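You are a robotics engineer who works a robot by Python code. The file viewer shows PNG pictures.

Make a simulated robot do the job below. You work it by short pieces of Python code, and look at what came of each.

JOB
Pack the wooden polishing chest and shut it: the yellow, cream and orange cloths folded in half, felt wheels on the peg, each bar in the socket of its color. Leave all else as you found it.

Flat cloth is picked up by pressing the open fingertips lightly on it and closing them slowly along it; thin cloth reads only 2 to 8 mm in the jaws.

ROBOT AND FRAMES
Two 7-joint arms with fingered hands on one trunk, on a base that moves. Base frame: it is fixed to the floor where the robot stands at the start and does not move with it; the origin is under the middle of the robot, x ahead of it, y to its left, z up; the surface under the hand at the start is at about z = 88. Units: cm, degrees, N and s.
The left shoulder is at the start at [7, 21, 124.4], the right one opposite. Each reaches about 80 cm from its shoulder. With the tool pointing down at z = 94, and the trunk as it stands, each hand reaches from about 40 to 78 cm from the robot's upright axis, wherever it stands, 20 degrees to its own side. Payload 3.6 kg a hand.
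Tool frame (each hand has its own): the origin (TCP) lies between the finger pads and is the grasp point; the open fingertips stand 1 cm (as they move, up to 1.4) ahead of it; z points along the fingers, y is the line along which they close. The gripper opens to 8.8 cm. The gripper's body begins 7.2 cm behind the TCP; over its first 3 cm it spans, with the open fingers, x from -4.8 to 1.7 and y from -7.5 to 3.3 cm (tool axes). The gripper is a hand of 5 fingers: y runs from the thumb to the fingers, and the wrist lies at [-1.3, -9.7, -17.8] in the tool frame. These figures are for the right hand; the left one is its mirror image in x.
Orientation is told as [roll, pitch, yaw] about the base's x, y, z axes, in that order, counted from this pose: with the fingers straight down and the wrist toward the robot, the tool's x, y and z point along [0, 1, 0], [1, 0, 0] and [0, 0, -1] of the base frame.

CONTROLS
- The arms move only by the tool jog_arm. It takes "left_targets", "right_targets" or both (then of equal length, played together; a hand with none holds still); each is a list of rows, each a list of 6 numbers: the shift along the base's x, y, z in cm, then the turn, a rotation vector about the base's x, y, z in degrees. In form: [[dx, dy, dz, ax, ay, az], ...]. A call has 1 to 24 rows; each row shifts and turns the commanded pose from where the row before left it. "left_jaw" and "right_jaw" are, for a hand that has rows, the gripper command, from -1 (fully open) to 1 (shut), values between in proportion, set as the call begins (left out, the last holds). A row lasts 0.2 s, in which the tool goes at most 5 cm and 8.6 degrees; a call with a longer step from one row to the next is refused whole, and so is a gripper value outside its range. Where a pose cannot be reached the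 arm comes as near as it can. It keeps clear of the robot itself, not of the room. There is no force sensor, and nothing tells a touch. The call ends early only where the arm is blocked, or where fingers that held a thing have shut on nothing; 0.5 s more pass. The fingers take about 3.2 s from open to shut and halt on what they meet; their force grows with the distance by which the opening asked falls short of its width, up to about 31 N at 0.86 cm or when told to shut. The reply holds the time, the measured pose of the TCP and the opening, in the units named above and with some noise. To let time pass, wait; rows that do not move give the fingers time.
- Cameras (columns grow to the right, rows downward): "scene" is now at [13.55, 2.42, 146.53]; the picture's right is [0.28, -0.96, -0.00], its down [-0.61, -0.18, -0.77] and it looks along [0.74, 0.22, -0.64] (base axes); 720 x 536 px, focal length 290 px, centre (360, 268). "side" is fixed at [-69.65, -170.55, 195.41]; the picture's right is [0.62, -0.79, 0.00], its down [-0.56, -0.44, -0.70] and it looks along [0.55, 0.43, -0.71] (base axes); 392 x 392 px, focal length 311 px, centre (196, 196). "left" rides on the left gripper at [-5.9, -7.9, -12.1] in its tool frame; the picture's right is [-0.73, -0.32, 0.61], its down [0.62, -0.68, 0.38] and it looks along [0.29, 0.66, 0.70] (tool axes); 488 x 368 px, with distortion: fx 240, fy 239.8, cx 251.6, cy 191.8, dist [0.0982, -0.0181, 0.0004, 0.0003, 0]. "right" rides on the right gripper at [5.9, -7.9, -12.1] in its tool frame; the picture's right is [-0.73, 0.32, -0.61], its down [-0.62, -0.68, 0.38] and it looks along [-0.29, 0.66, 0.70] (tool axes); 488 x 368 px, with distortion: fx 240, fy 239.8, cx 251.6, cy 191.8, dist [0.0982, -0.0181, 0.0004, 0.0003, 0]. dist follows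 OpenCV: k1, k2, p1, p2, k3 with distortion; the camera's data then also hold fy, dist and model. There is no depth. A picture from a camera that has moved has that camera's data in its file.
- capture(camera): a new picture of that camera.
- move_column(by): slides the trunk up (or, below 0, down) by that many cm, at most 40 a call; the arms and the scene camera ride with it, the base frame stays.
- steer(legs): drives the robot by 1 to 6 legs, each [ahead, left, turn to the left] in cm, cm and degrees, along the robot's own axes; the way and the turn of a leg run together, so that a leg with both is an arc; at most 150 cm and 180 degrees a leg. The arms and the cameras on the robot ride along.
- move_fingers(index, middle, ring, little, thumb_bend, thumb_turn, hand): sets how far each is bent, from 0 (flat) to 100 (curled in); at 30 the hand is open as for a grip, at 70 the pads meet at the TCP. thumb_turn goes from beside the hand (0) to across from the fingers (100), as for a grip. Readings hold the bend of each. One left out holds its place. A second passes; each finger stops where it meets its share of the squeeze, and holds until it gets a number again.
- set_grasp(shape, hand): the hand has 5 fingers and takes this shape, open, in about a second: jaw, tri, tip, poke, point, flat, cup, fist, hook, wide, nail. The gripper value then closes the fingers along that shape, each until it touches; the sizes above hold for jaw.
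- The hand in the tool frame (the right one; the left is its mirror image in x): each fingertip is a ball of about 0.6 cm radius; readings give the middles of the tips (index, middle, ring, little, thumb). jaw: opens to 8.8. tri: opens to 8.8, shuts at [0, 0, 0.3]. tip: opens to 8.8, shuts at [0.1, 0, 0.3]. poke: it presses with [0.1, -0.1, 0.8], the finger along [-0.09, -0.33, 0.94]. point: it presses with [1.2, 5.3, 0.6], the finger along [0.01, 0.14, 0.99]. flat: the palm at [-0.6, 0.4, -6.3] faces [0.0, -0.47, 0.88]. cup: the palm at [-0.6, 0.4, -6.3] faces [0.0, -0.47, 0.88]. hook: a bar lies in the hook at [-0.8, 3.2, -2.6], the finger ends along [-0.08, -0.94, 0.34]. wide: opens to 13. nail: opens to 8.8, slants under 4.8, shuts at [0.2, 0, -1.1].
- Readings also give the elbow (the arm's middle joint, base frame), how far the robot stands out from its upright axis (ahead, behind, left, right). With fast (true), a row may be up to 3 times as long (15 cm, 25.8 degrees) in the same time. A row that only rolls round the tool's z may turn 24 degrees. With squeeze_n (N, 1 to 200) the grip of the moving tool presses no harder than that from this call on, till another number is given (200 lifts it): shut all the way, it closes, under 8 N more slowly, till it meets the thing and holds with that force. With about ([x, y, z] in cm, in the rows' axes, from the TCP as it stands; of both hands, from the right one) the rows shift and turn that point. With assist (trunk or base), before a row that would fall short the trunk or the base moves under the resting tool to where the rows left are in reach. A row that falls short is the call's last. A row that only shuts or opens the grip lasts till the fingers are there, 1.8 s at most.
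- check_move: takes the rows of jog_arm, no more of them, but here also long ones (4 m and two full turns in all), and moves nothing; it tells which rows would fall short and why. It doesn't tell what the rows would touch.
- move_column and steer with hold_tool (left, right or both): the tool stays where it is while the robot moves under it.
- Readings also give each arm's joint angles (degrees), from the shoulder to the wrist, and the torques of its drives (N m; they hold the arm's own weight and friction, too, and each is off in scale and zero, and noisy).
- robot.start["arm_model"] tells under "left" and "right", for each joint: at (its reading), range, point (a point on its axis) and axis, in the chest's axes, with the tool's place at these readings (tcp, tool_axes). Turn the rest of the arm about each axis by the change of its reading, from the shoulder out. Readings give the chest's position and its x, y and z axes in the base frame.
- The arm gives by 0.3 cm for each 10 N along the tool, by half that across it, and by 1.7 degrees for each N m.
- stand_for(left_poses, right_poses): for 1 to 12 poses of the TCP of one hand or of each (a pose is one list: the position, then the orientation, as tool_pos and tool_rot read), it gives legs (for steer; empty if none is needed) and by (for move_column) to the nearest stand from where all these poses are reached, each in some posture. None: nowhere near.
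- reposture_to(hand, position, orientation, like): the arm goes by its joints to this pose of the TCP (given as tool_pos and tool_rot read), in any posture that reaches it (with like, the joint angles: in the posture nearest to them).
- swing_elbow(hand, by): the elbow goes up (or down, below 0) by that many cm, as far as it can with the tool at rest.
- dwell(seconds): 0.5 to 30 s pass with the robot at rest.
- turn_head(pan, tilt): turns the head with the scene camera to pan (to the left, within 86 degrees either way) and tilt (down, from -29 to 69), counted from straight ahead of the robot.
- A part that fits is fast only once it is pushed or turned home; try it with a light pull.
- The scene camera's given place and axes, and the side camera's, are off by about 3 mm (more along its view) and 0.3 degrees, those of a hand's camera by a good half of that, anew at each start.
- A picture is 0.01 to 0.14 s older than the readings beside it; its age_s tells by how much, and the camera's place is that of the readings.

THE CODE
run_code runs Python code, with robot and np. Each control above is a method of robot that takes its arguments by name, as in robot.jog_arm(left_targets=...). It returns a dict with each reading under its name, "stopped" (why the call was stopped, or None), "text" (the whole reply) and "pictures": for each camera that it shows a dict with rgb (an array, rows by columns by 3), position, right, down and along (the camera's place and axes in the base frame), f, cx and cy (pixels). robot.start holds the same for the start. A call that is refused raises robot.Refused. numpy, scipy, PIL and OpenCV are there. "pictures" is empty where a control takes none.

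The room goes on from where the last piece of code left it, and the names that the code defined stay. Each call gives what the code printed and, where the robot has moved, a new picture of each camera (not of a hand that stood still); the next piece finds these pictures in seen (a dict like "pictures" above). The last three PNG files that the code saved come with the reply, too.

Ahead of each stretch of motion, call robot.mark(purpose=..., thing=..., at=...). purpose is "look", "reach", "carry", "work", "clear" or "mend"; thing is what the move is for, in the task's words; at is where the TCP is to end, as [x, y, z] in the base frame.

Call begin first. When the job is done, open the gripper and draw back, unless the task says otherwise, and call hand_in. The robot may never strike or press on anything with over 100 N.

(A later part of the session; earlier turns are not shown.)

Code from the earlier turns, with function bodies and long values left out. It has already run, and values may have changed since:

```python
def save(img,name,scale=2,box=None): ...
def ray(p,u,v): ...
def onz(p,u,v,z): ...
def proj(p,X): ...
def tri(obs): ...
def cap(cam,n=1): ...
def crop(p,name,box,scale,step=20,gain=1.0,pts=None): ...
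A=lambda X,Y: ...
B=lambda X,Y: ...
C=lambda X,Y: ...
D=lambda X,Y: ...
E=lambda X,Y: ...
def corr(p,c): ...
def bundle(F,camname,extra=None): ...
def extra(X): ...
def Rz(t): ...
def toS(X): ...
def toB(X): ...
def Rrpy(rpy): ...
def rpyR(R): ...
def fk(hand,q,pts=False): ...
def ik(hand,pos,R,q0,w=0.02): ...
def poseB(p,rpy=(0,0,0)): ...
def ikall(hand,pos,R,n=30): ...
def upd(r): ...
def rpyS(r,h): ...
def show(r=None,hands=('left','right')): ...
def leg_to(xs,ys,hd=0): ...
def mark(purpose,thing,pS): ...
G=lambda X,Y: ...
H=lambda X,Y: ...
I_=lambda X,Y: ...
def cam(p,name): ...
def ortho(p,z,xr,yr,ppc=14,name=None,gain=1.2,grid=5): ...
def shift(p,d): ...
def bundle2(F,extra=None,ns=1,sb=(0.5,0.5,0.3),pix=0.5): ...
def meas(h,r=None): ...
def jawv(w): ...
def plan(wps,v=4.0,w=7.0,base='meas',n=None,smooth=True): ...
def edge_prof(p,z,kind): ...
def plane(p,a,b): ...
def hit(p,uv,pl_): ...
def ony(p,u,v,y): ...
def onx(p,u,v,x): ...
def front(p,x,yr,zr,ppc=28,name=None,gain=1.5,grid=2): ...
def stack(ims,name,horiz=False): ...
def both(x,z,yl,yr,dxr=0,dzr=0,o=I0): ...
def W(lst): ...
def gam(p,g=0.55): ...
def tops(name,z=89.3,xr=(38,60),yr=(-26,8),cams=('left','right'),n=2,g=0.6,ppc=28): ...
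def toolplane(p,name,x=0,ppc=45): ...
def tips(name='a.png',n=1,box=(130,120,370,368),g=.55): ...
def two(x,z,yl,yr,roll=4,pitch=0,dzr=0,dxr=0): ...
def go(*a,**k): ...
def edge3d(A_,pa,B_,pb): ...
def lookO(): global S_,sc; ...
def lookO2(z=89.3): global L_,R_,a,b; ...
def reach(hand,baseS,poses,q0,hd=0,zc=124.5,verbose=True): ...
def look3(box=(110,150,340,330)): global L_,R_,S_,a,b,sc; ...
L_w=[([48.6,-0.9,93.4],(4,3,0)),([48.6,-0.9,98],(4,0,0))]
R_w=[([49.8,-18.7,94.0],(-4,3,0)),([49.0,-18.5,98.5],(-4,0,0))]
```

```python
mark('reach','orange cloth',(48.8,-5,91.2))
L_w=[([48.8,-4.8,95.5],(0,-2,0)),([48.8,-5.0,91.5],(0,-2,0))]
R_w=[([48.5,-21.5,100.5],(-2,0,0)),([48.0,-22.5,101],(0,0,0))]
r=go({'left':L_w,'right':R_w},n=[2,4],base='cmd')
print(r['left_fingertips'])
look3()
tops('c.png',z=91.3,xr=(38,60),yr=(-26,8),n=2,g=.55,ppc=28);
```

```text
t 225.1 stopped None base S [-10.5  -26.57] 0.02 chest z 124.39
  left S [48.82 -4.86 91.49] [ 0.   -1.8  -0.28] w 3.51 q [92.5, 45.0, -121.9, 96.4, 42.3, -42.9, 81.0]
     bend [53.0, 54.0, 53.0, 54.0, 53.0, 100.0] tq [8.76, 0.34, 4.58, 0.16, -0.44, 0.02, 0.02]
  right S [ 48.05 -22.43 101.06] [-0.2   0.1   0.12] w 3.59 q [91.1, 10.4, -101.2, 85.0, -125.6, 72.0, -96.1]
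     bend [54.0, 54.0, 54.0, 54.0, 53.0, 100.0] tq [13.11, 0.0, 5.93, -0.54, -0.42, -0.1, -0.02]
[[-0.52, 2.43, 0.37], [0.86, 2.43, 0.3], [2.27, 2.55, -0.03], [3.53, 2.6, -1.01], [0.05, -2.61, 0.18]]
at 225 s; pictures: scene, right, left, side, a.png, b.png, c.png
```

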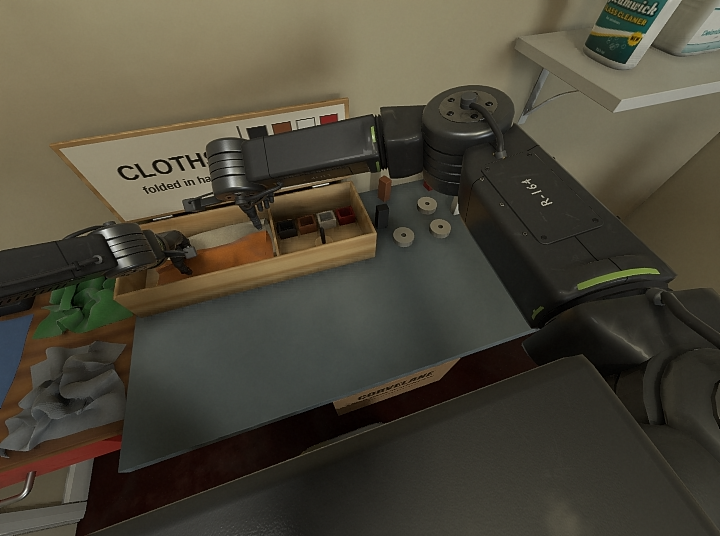

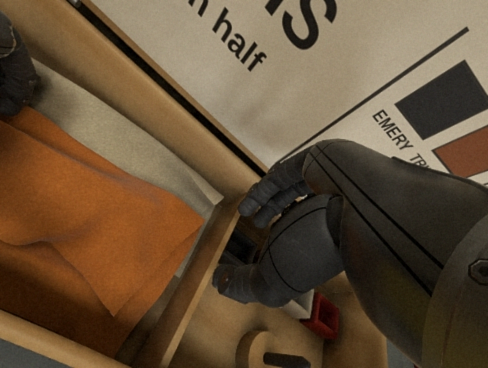

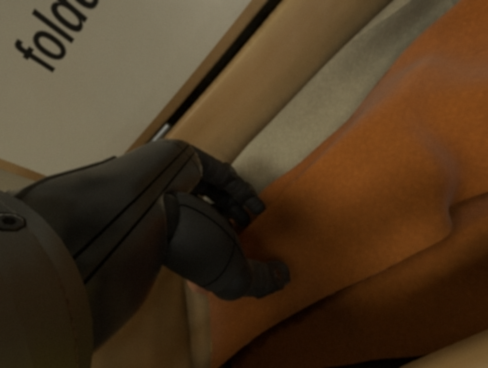

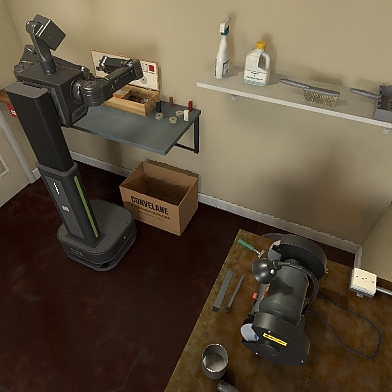

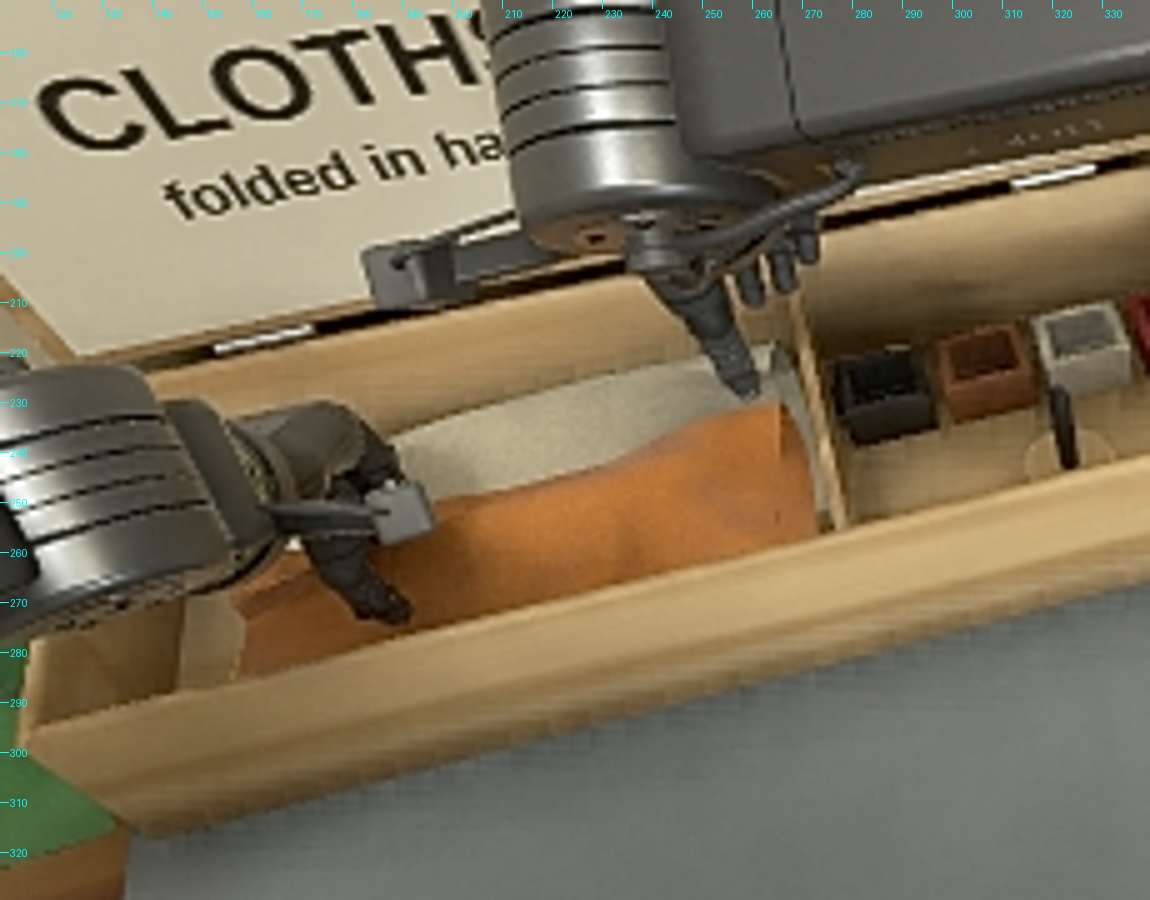

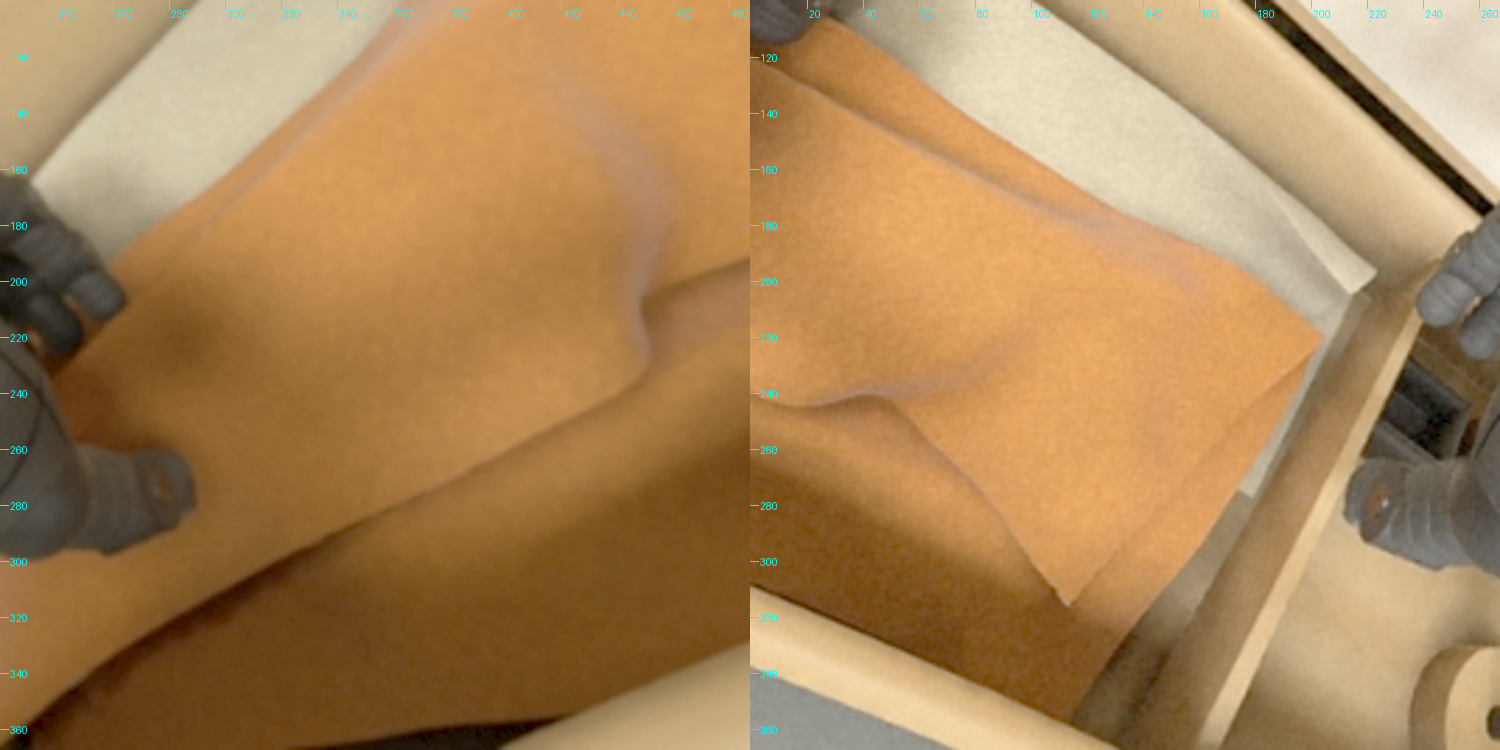

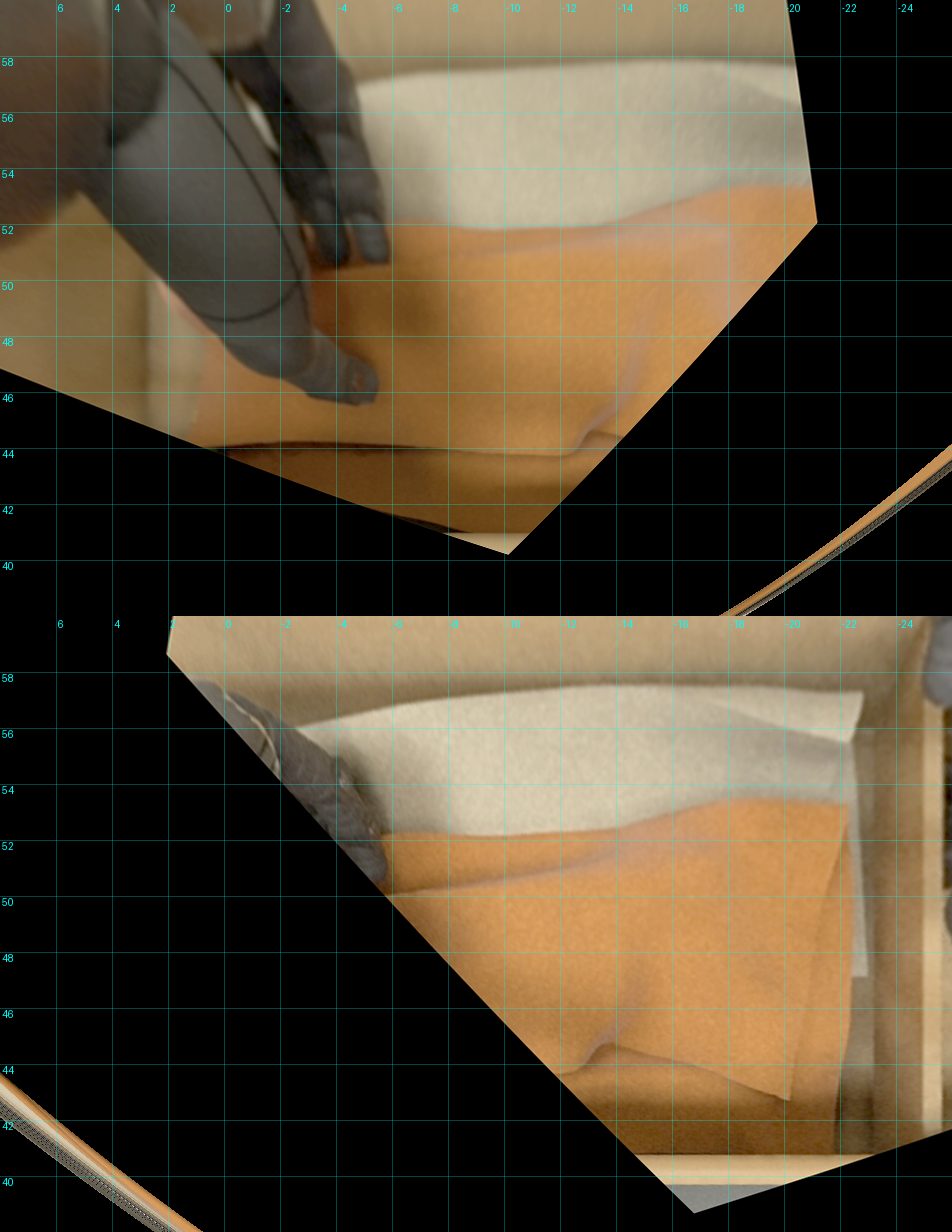

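```python
r=go({'left':[([48.8,-5.0,90.5],(0,-2,0))]},n=[2],base='cmd')
print(r['left_fingertips'])
a=cap('left',3); crop(gam(a,.55),'a.png',(180,100,488,368),3.5,20,1.2)
```

```text
t 226.0 stopped None base S [-10.5  -26.57] 0.02 chest z 124.39
  left S [48.83 -4.89 90.52] [ 0.   -1.8  -0.28] w 3.59 q [90.9, 44.5, -121.6, 95.3, 41.0, -42.3, 81.7]
     bend [54.0, 54.0, 53.0, 54.0, 53.0, 100.0] tq [8.38, -0.31, 3.83, -0.32, -0.2, 0.03, -0.11]
[[-0.44, 2.36, 0.33], [0.86, 2.43, 0.3], [2.27, 2.55, -0.03], [3.53, 2.6, -1.01], [0.05, -2.61, 0.18]]
at 226 s; pictures: scene, left, side, a.png
```

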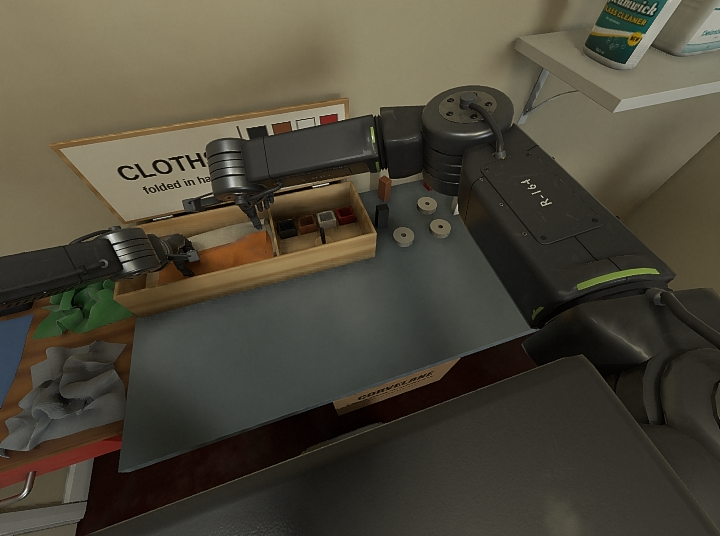

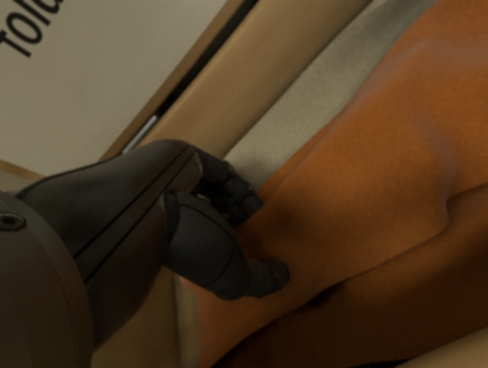

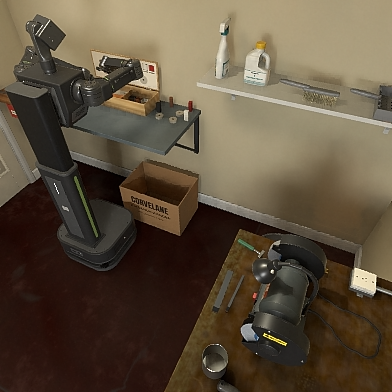

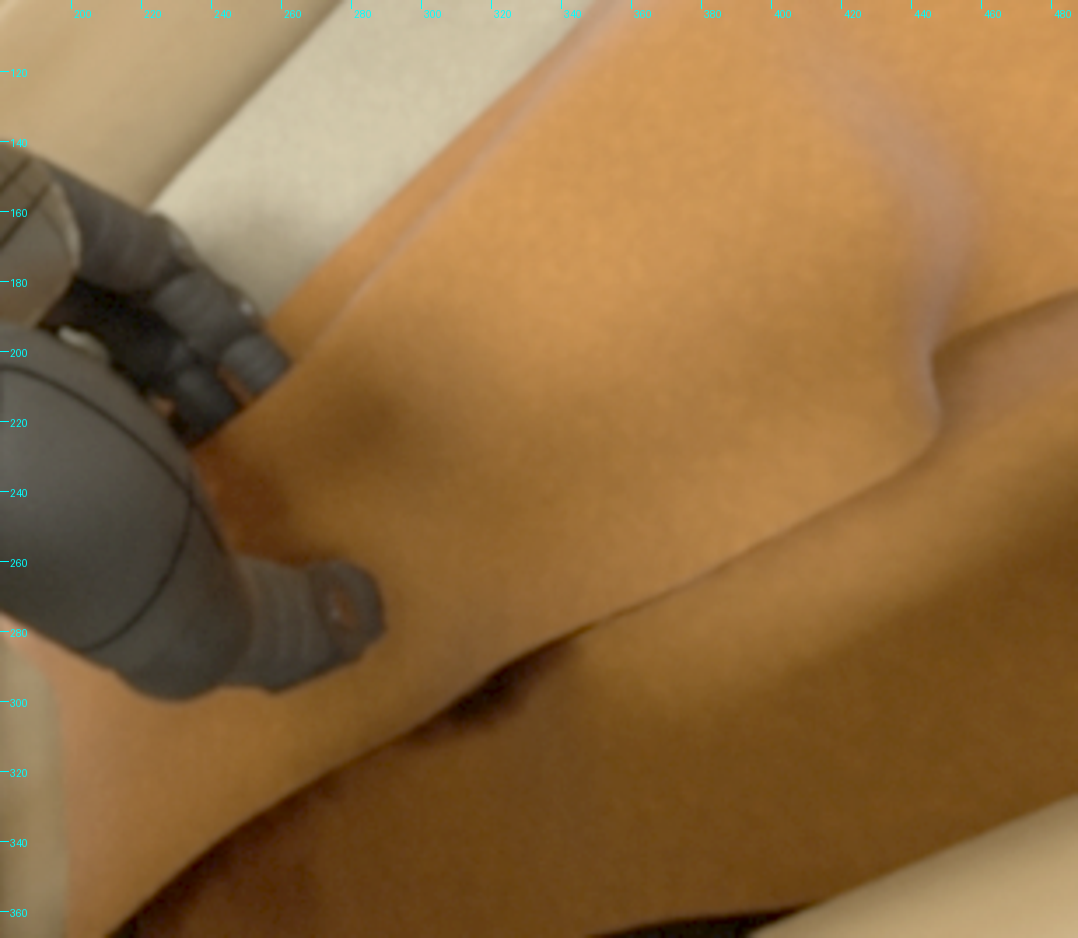

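```python
mark('work','smooth orange cloth',(47.6,-5,90.2))
r=go({'left':[([48.8,-5.0,90.3],(0,-2.5,0))]},n=[1],base='cmd')
r=go({'left':[([47.6,-5.0,90.15],(0,-3,0))]},n=[6],base='cmd',jaw=jawv(6.4),squeeze_n=16)
print(r['left_fingertips'])
look3()
tops('c.png',z=91.0,xr=(38,60),yr=(-26,8),n=2,g=.55,ppc=28);
```

```text
t 226.8 stopped None base S [-10.5  -26.57] 0.02 chest z 124.4
  left S [48.84 -4.88 90.43] [-0.3  -2.4  -0.08] w 3.63 q [90.3, 44.7, -121.2, 95.4, 39.7, -42.3, 82.6]
     bend [54.0, 54.0, 53.0, 54.0, 53.0, 100.0] tq [7.9, 0.38, 3.48, -0.12, -0.32, 0.01, -0.11]
t 228.9 stopped None base S [-10.5  -26.57] 0.02 chest z 124.39
  left S [47.71 -4.91 90.27] [-0.4  -2.9  -0.18] w 3.63 q [89.6, 46.5, -120.7, 98.6, 36.5, -43.7, 84.8]
     bend [54.0, 55.0, 58.0, 58.0, 53.0, 100.0] tq [7.69, 0.75, 3.65, 0.68, -0.17, -0.07, 0.0]
[[-0.44, 2.36, 0.33], [0.91, 2.32, 0.22], [2.3, 2.01, -0.09], [3.56, 2.03, -1.02], [-0.07, -2.45, 0.25]]
at 229 s; pictures: scene, left, side, a.png, b.png, c.png
```

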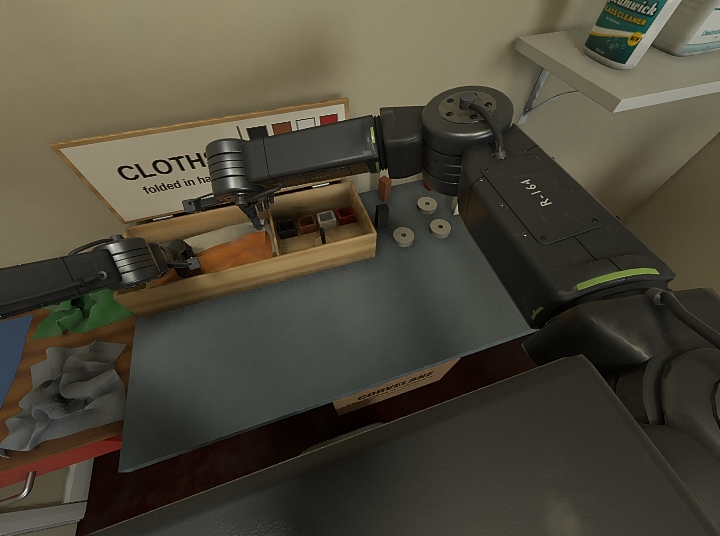

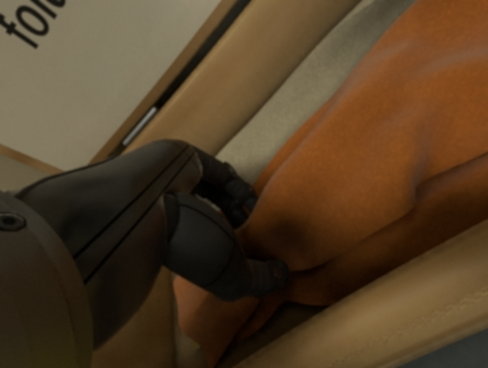

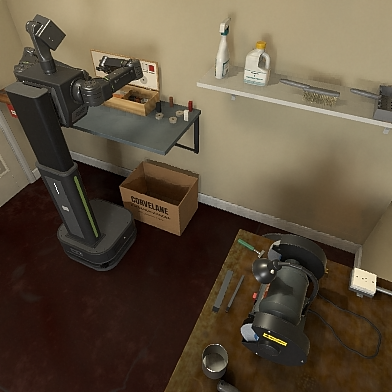

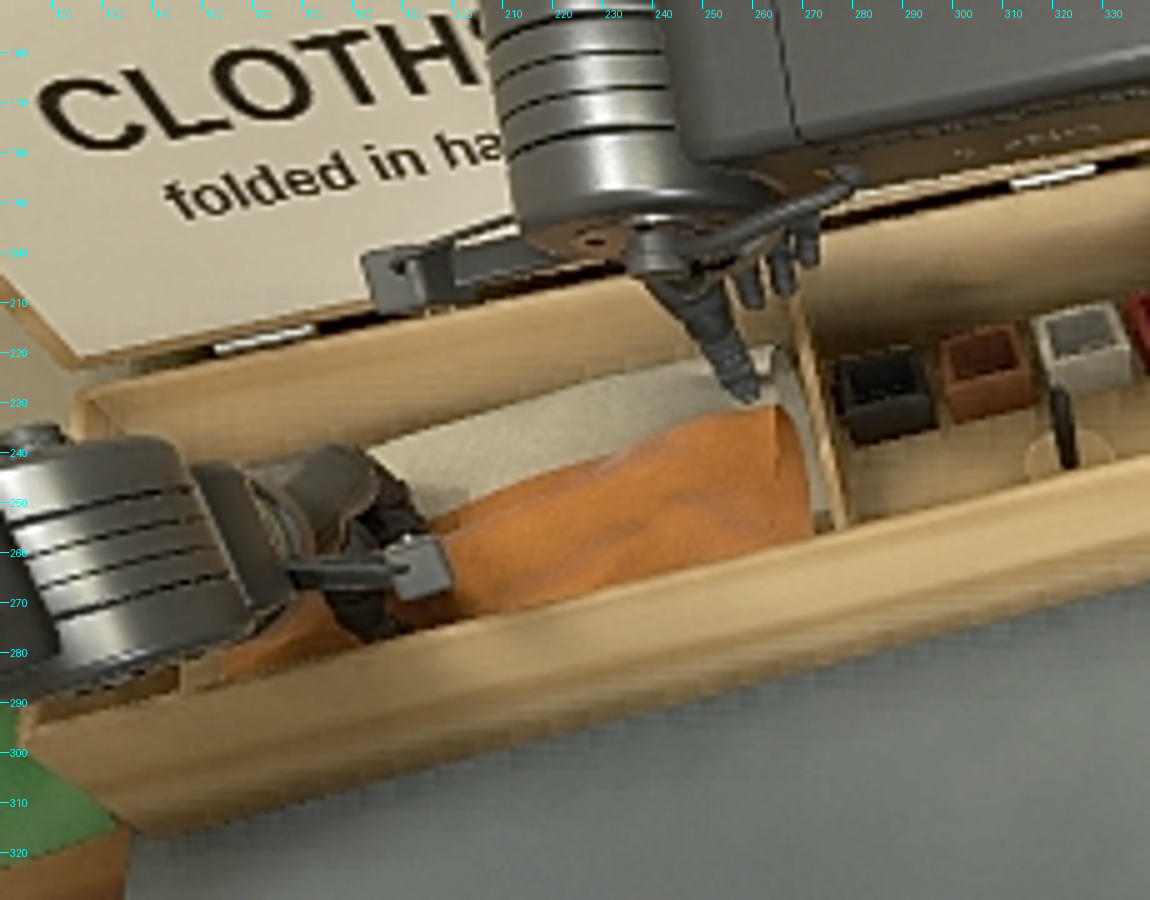

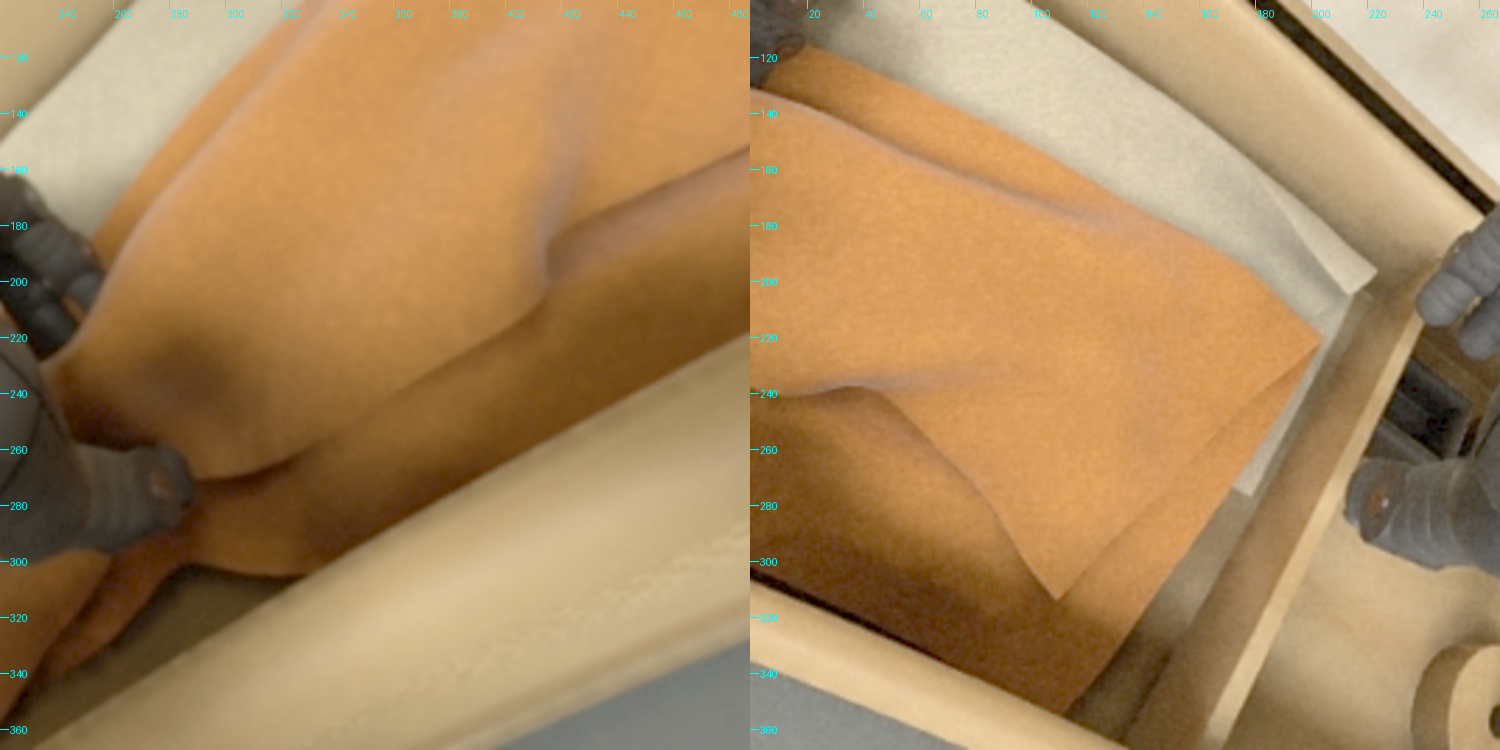

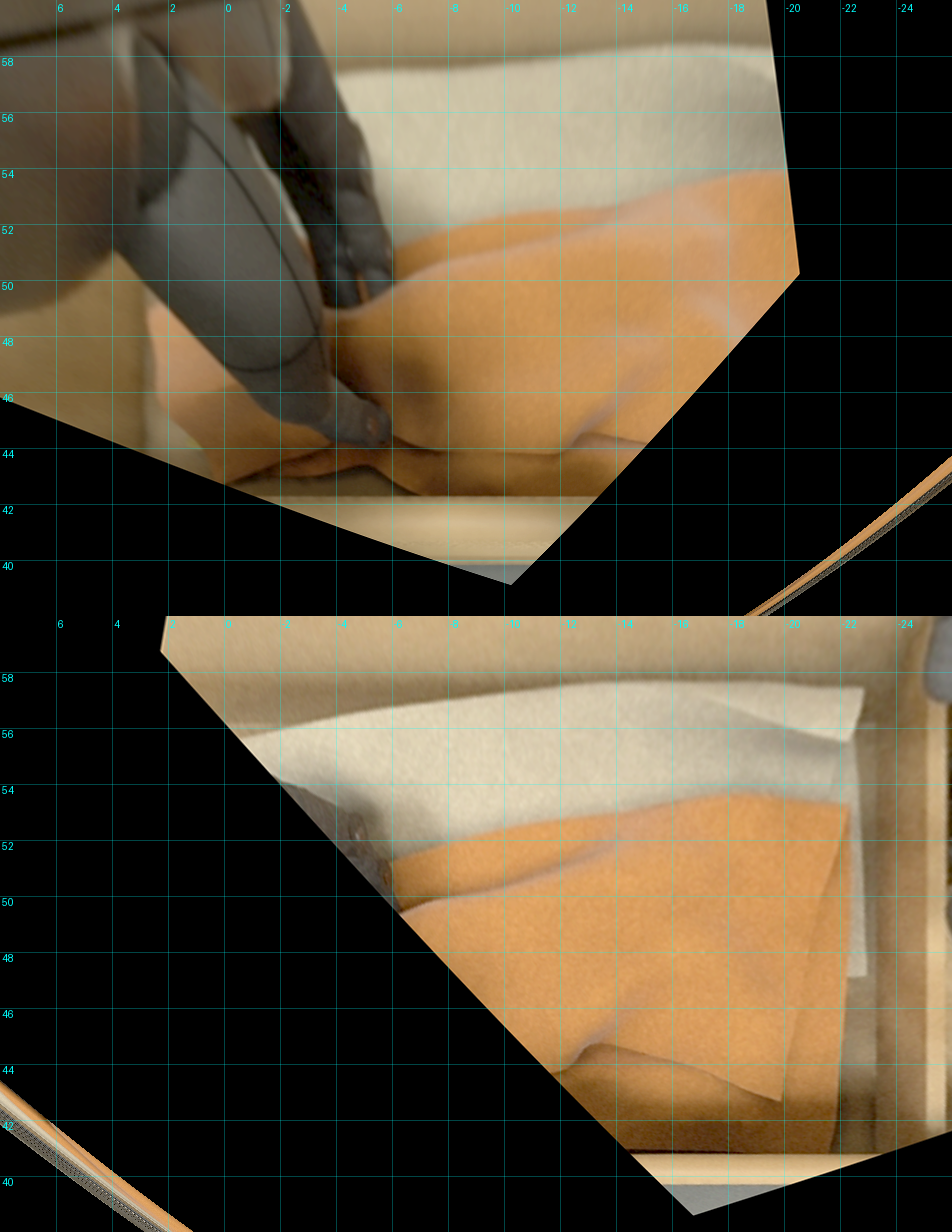

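```python
print(r['text'])
print(jawv(6.4))
a=cap('left',4); crop(gam(a,.5),'a.png',(160,130,420,368),4.5,20,1.3)
```

```text
clock: 228.9
left_tool_pos: [47.58, 6.01, 90.27]
left_tool_rot: [-0.4, -2.9, 12.9]
left_gripper_width: 3.63
left_shape: jaw
left_bend: [54.0, 55.0, 58.0, 58.0, 53.0, 100.0]
left_fingertips: [[-0.44, 2.36, 0.33], [0.91, 2.32, 0.22], [2.3, 2.01, -0.09], [3.56, 2.03, -1.02], [-0.07, -2.45, 0.25]]
left_joint angles: [89.6, 46.5, -120.7, 98.6, 36.5, -43.7, 84.8]
left_joint torques: [7.69, 0.75, 3.65, 0.68, -0.17, -0.07, 0.0]
left_elbow: [15.8, 18.8, 122.8]
right_tool_pos: [51.82, -10.96, 100.97]
right_tool_rot: [-0.2, 0.2, 13.3]
right_gripper_width: 3.59
right_shape: jaw
right_bend: [54.0, 54.0, 54.0, 54.0, 53.0, 100.0]
right_fingertips: [[0.48, 2.36, 0.35], [-0.87, 2.34, 0.3], [-2.27, 2.39, 0.01], [-3.57, 2.69, -1.04], [-0.01, -2.53, 0.22]]
right_joint angles: [91.0, 10.3, -101.2, 85.0, -125.6, 72.0, -96.0]
right_joint torques: [13.7, 0.9, 6.14, -0.03, -0.45, 0.01, 0.03]
right_elbow: [38.2, -43.0, 124.4]
left joints allow a turn about the tool's z of: [30.0, -110.0]
trunk travel left (down, up): [-78.1, 15.9]
robot x, y, heading: [-4.22, -28.26, 13.1]
stands out: [64.0, 27.0, 49.0, 30.0]
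chest position: [-3.5, -28.3, 124.39]
chest axes: [[0.9737, 0.2278, -0.0033], [-0.2278, 0.9737, -0.0008], [0.003, 0.0016, 1.0]]
head pan, tilt: [-18.0, 56.0]
-0.4545454545454546
at 229 s; pictures: a.png
```

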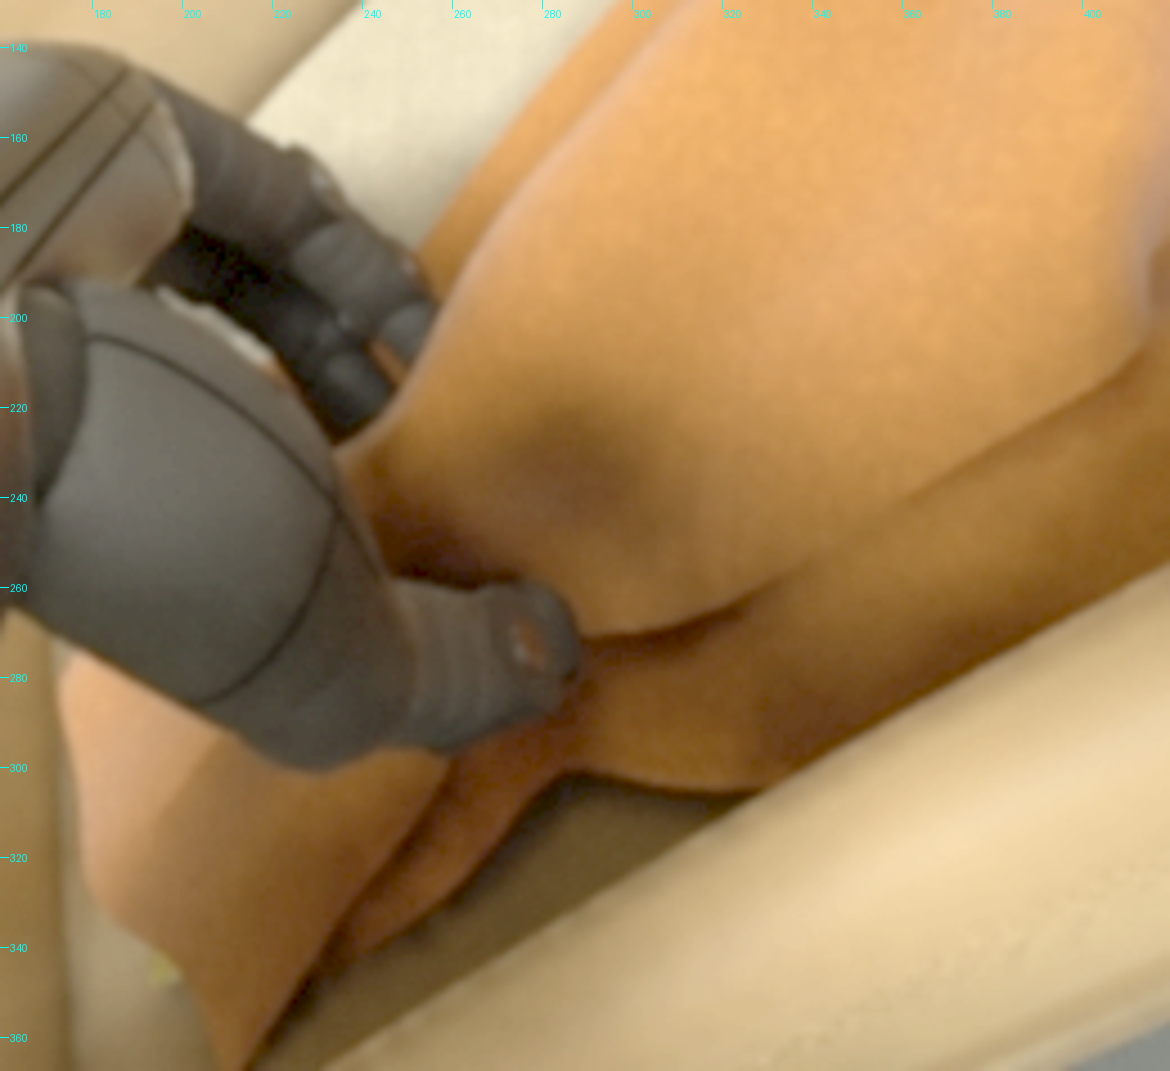

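```python
mark('work','smooth orange cloth',(48.2,-5,91.0))
r=go({'left':[([47.7,-5.0,90.9],(0,-2,0)),([48.3,-5.0,91.0],(0,-1,0))]},n=[1,5],base='cmd',jaw=jawv(6.8),squeeze_n=6)
print(r['left_fingertips'])
look3()
tops('c.png',z=91.0,xr=(38,60),yr=(-26,8),n=2,g=.55,ppc=28);
```

```text
t 230.9 stopped None base S [-10.5  -26.57] 0.02 chest z 124.39
  left S [48.31 -4.89 90.95] [ 0.   -0.9  -0.08] w 6.86 q [91.4, 45.2, -121.1, 96.6, 42.7, -43.5, 80.3]
     bend [39.0, 39.0, 39.0, 40.0, 39.0, 98.0] tq [9.36, -0.32, 4.3, -0.52, -0.29, 0.04, -0.08]
[[-0.49, 4.01, 0.28], [0.92, 3.99, 0.38], [2.35, 4.0, 0.09], [3.56, 3.98, -1.17], [0.0, -4.1, 0.29]]
at 231 s; pictures: scene, left, side, a.png, b.png, c.png
```

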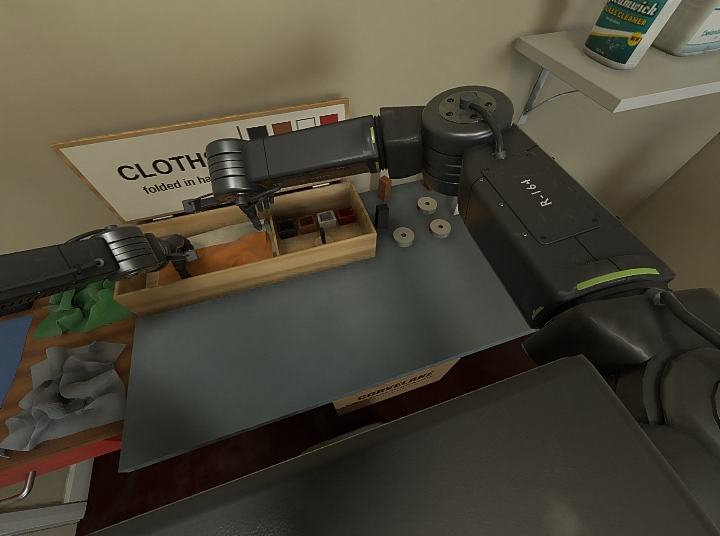

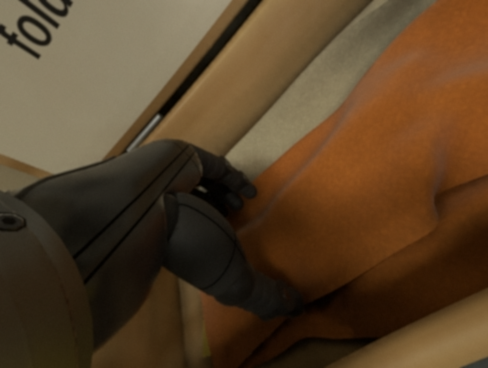

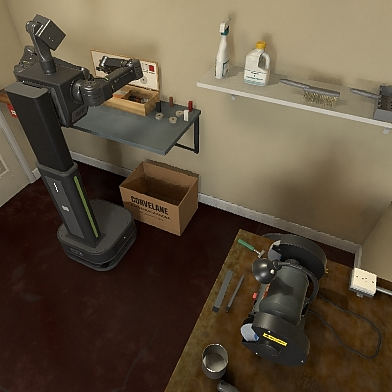

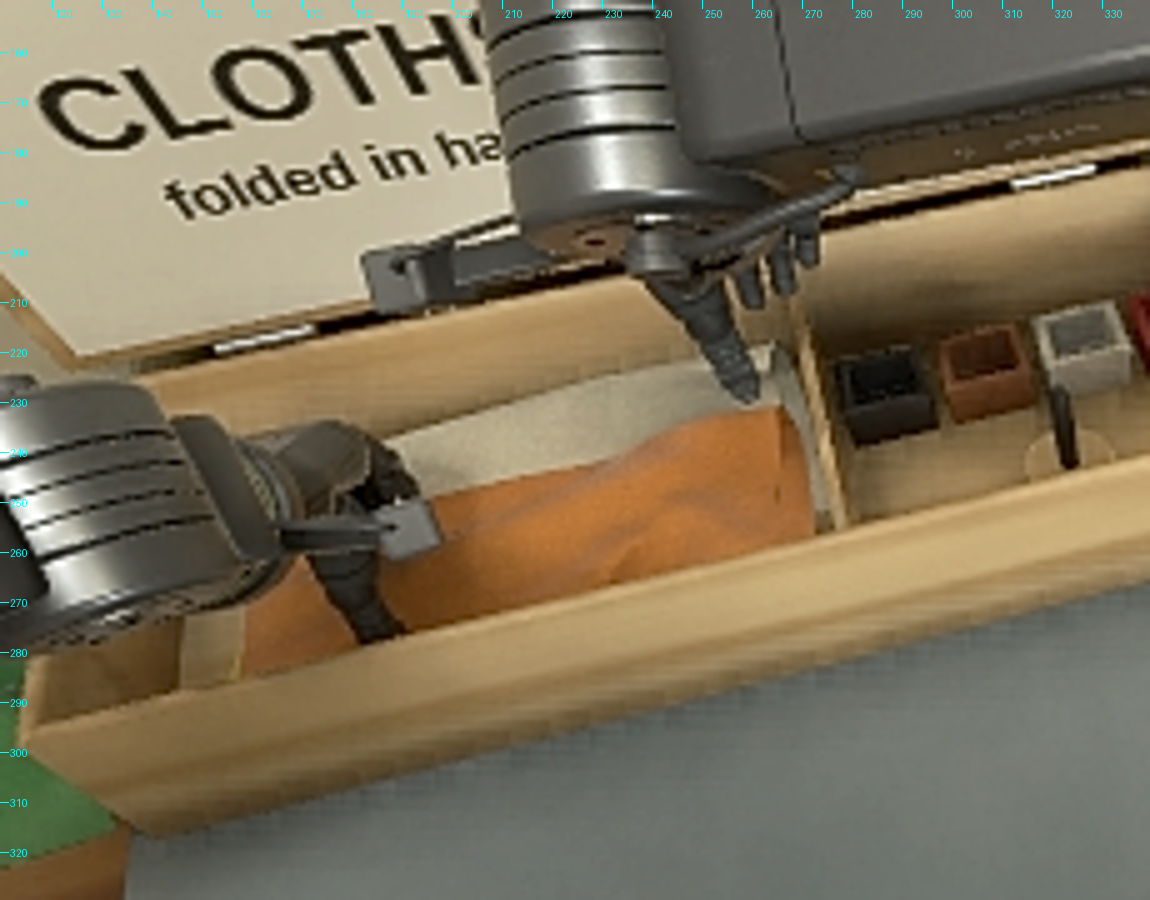

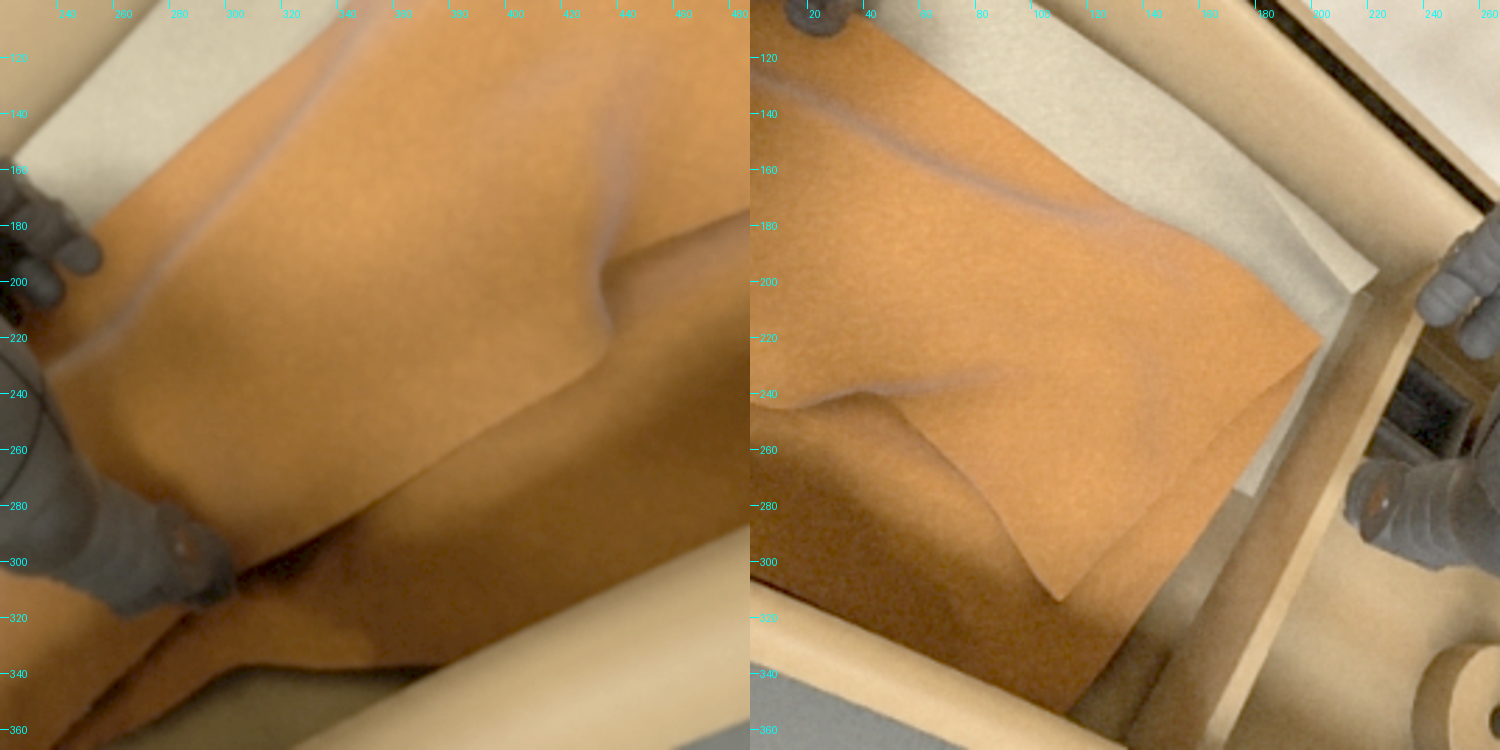

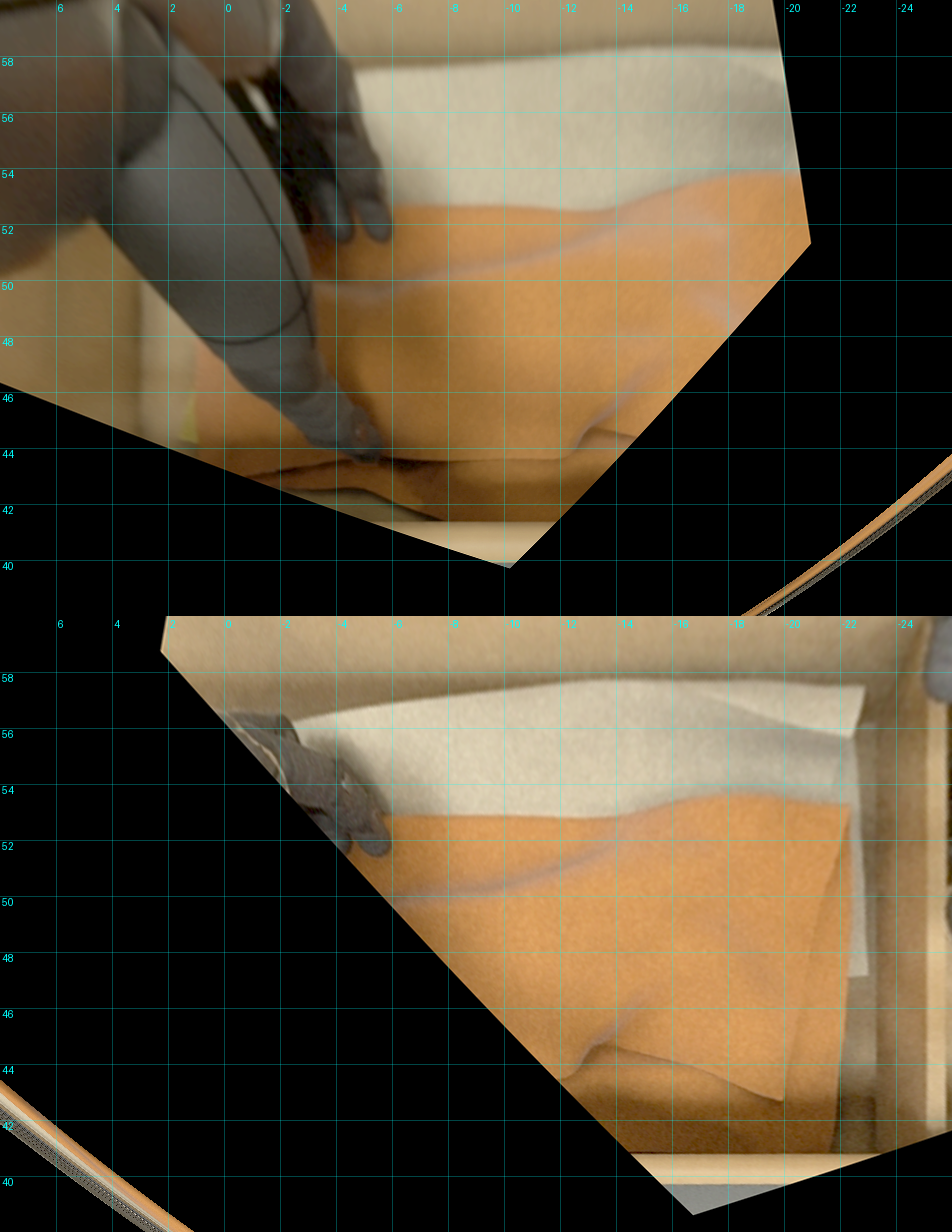

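```python
mark('clear','orange cloth',(46.5,-2,103))
r=go({'left':[([48.3,-5.0,94],(0,0,0)),([46.5,-2.0,103],(0,0,0))]},n=[2,3],base='cmd')
look3()
tops('c.png',z=91.3,xr=(38,60),yr=(-26,8),n=3,g=.55,ppc=28);
```

```text
t 232.5 stopped None base S [-10.5  -26.57] 0.02 chest z 124.28
  left S [ 46.59  -1.91 103.01] [-0.3   0.1  -0.18] w 6.86 q [109.2, 55.3, -120.9, 107.0, 61.7, -51.1, 64.5]
     bend [39.0, 39.0, 39.0, 40.0, 39.0, 98.0] tq [8.3, -1.6, 4.84, -0.28, -0.31, 0.12, -0.08]
at 232 s; pictures: scene, left, side, a.png, b.png, c.png
```

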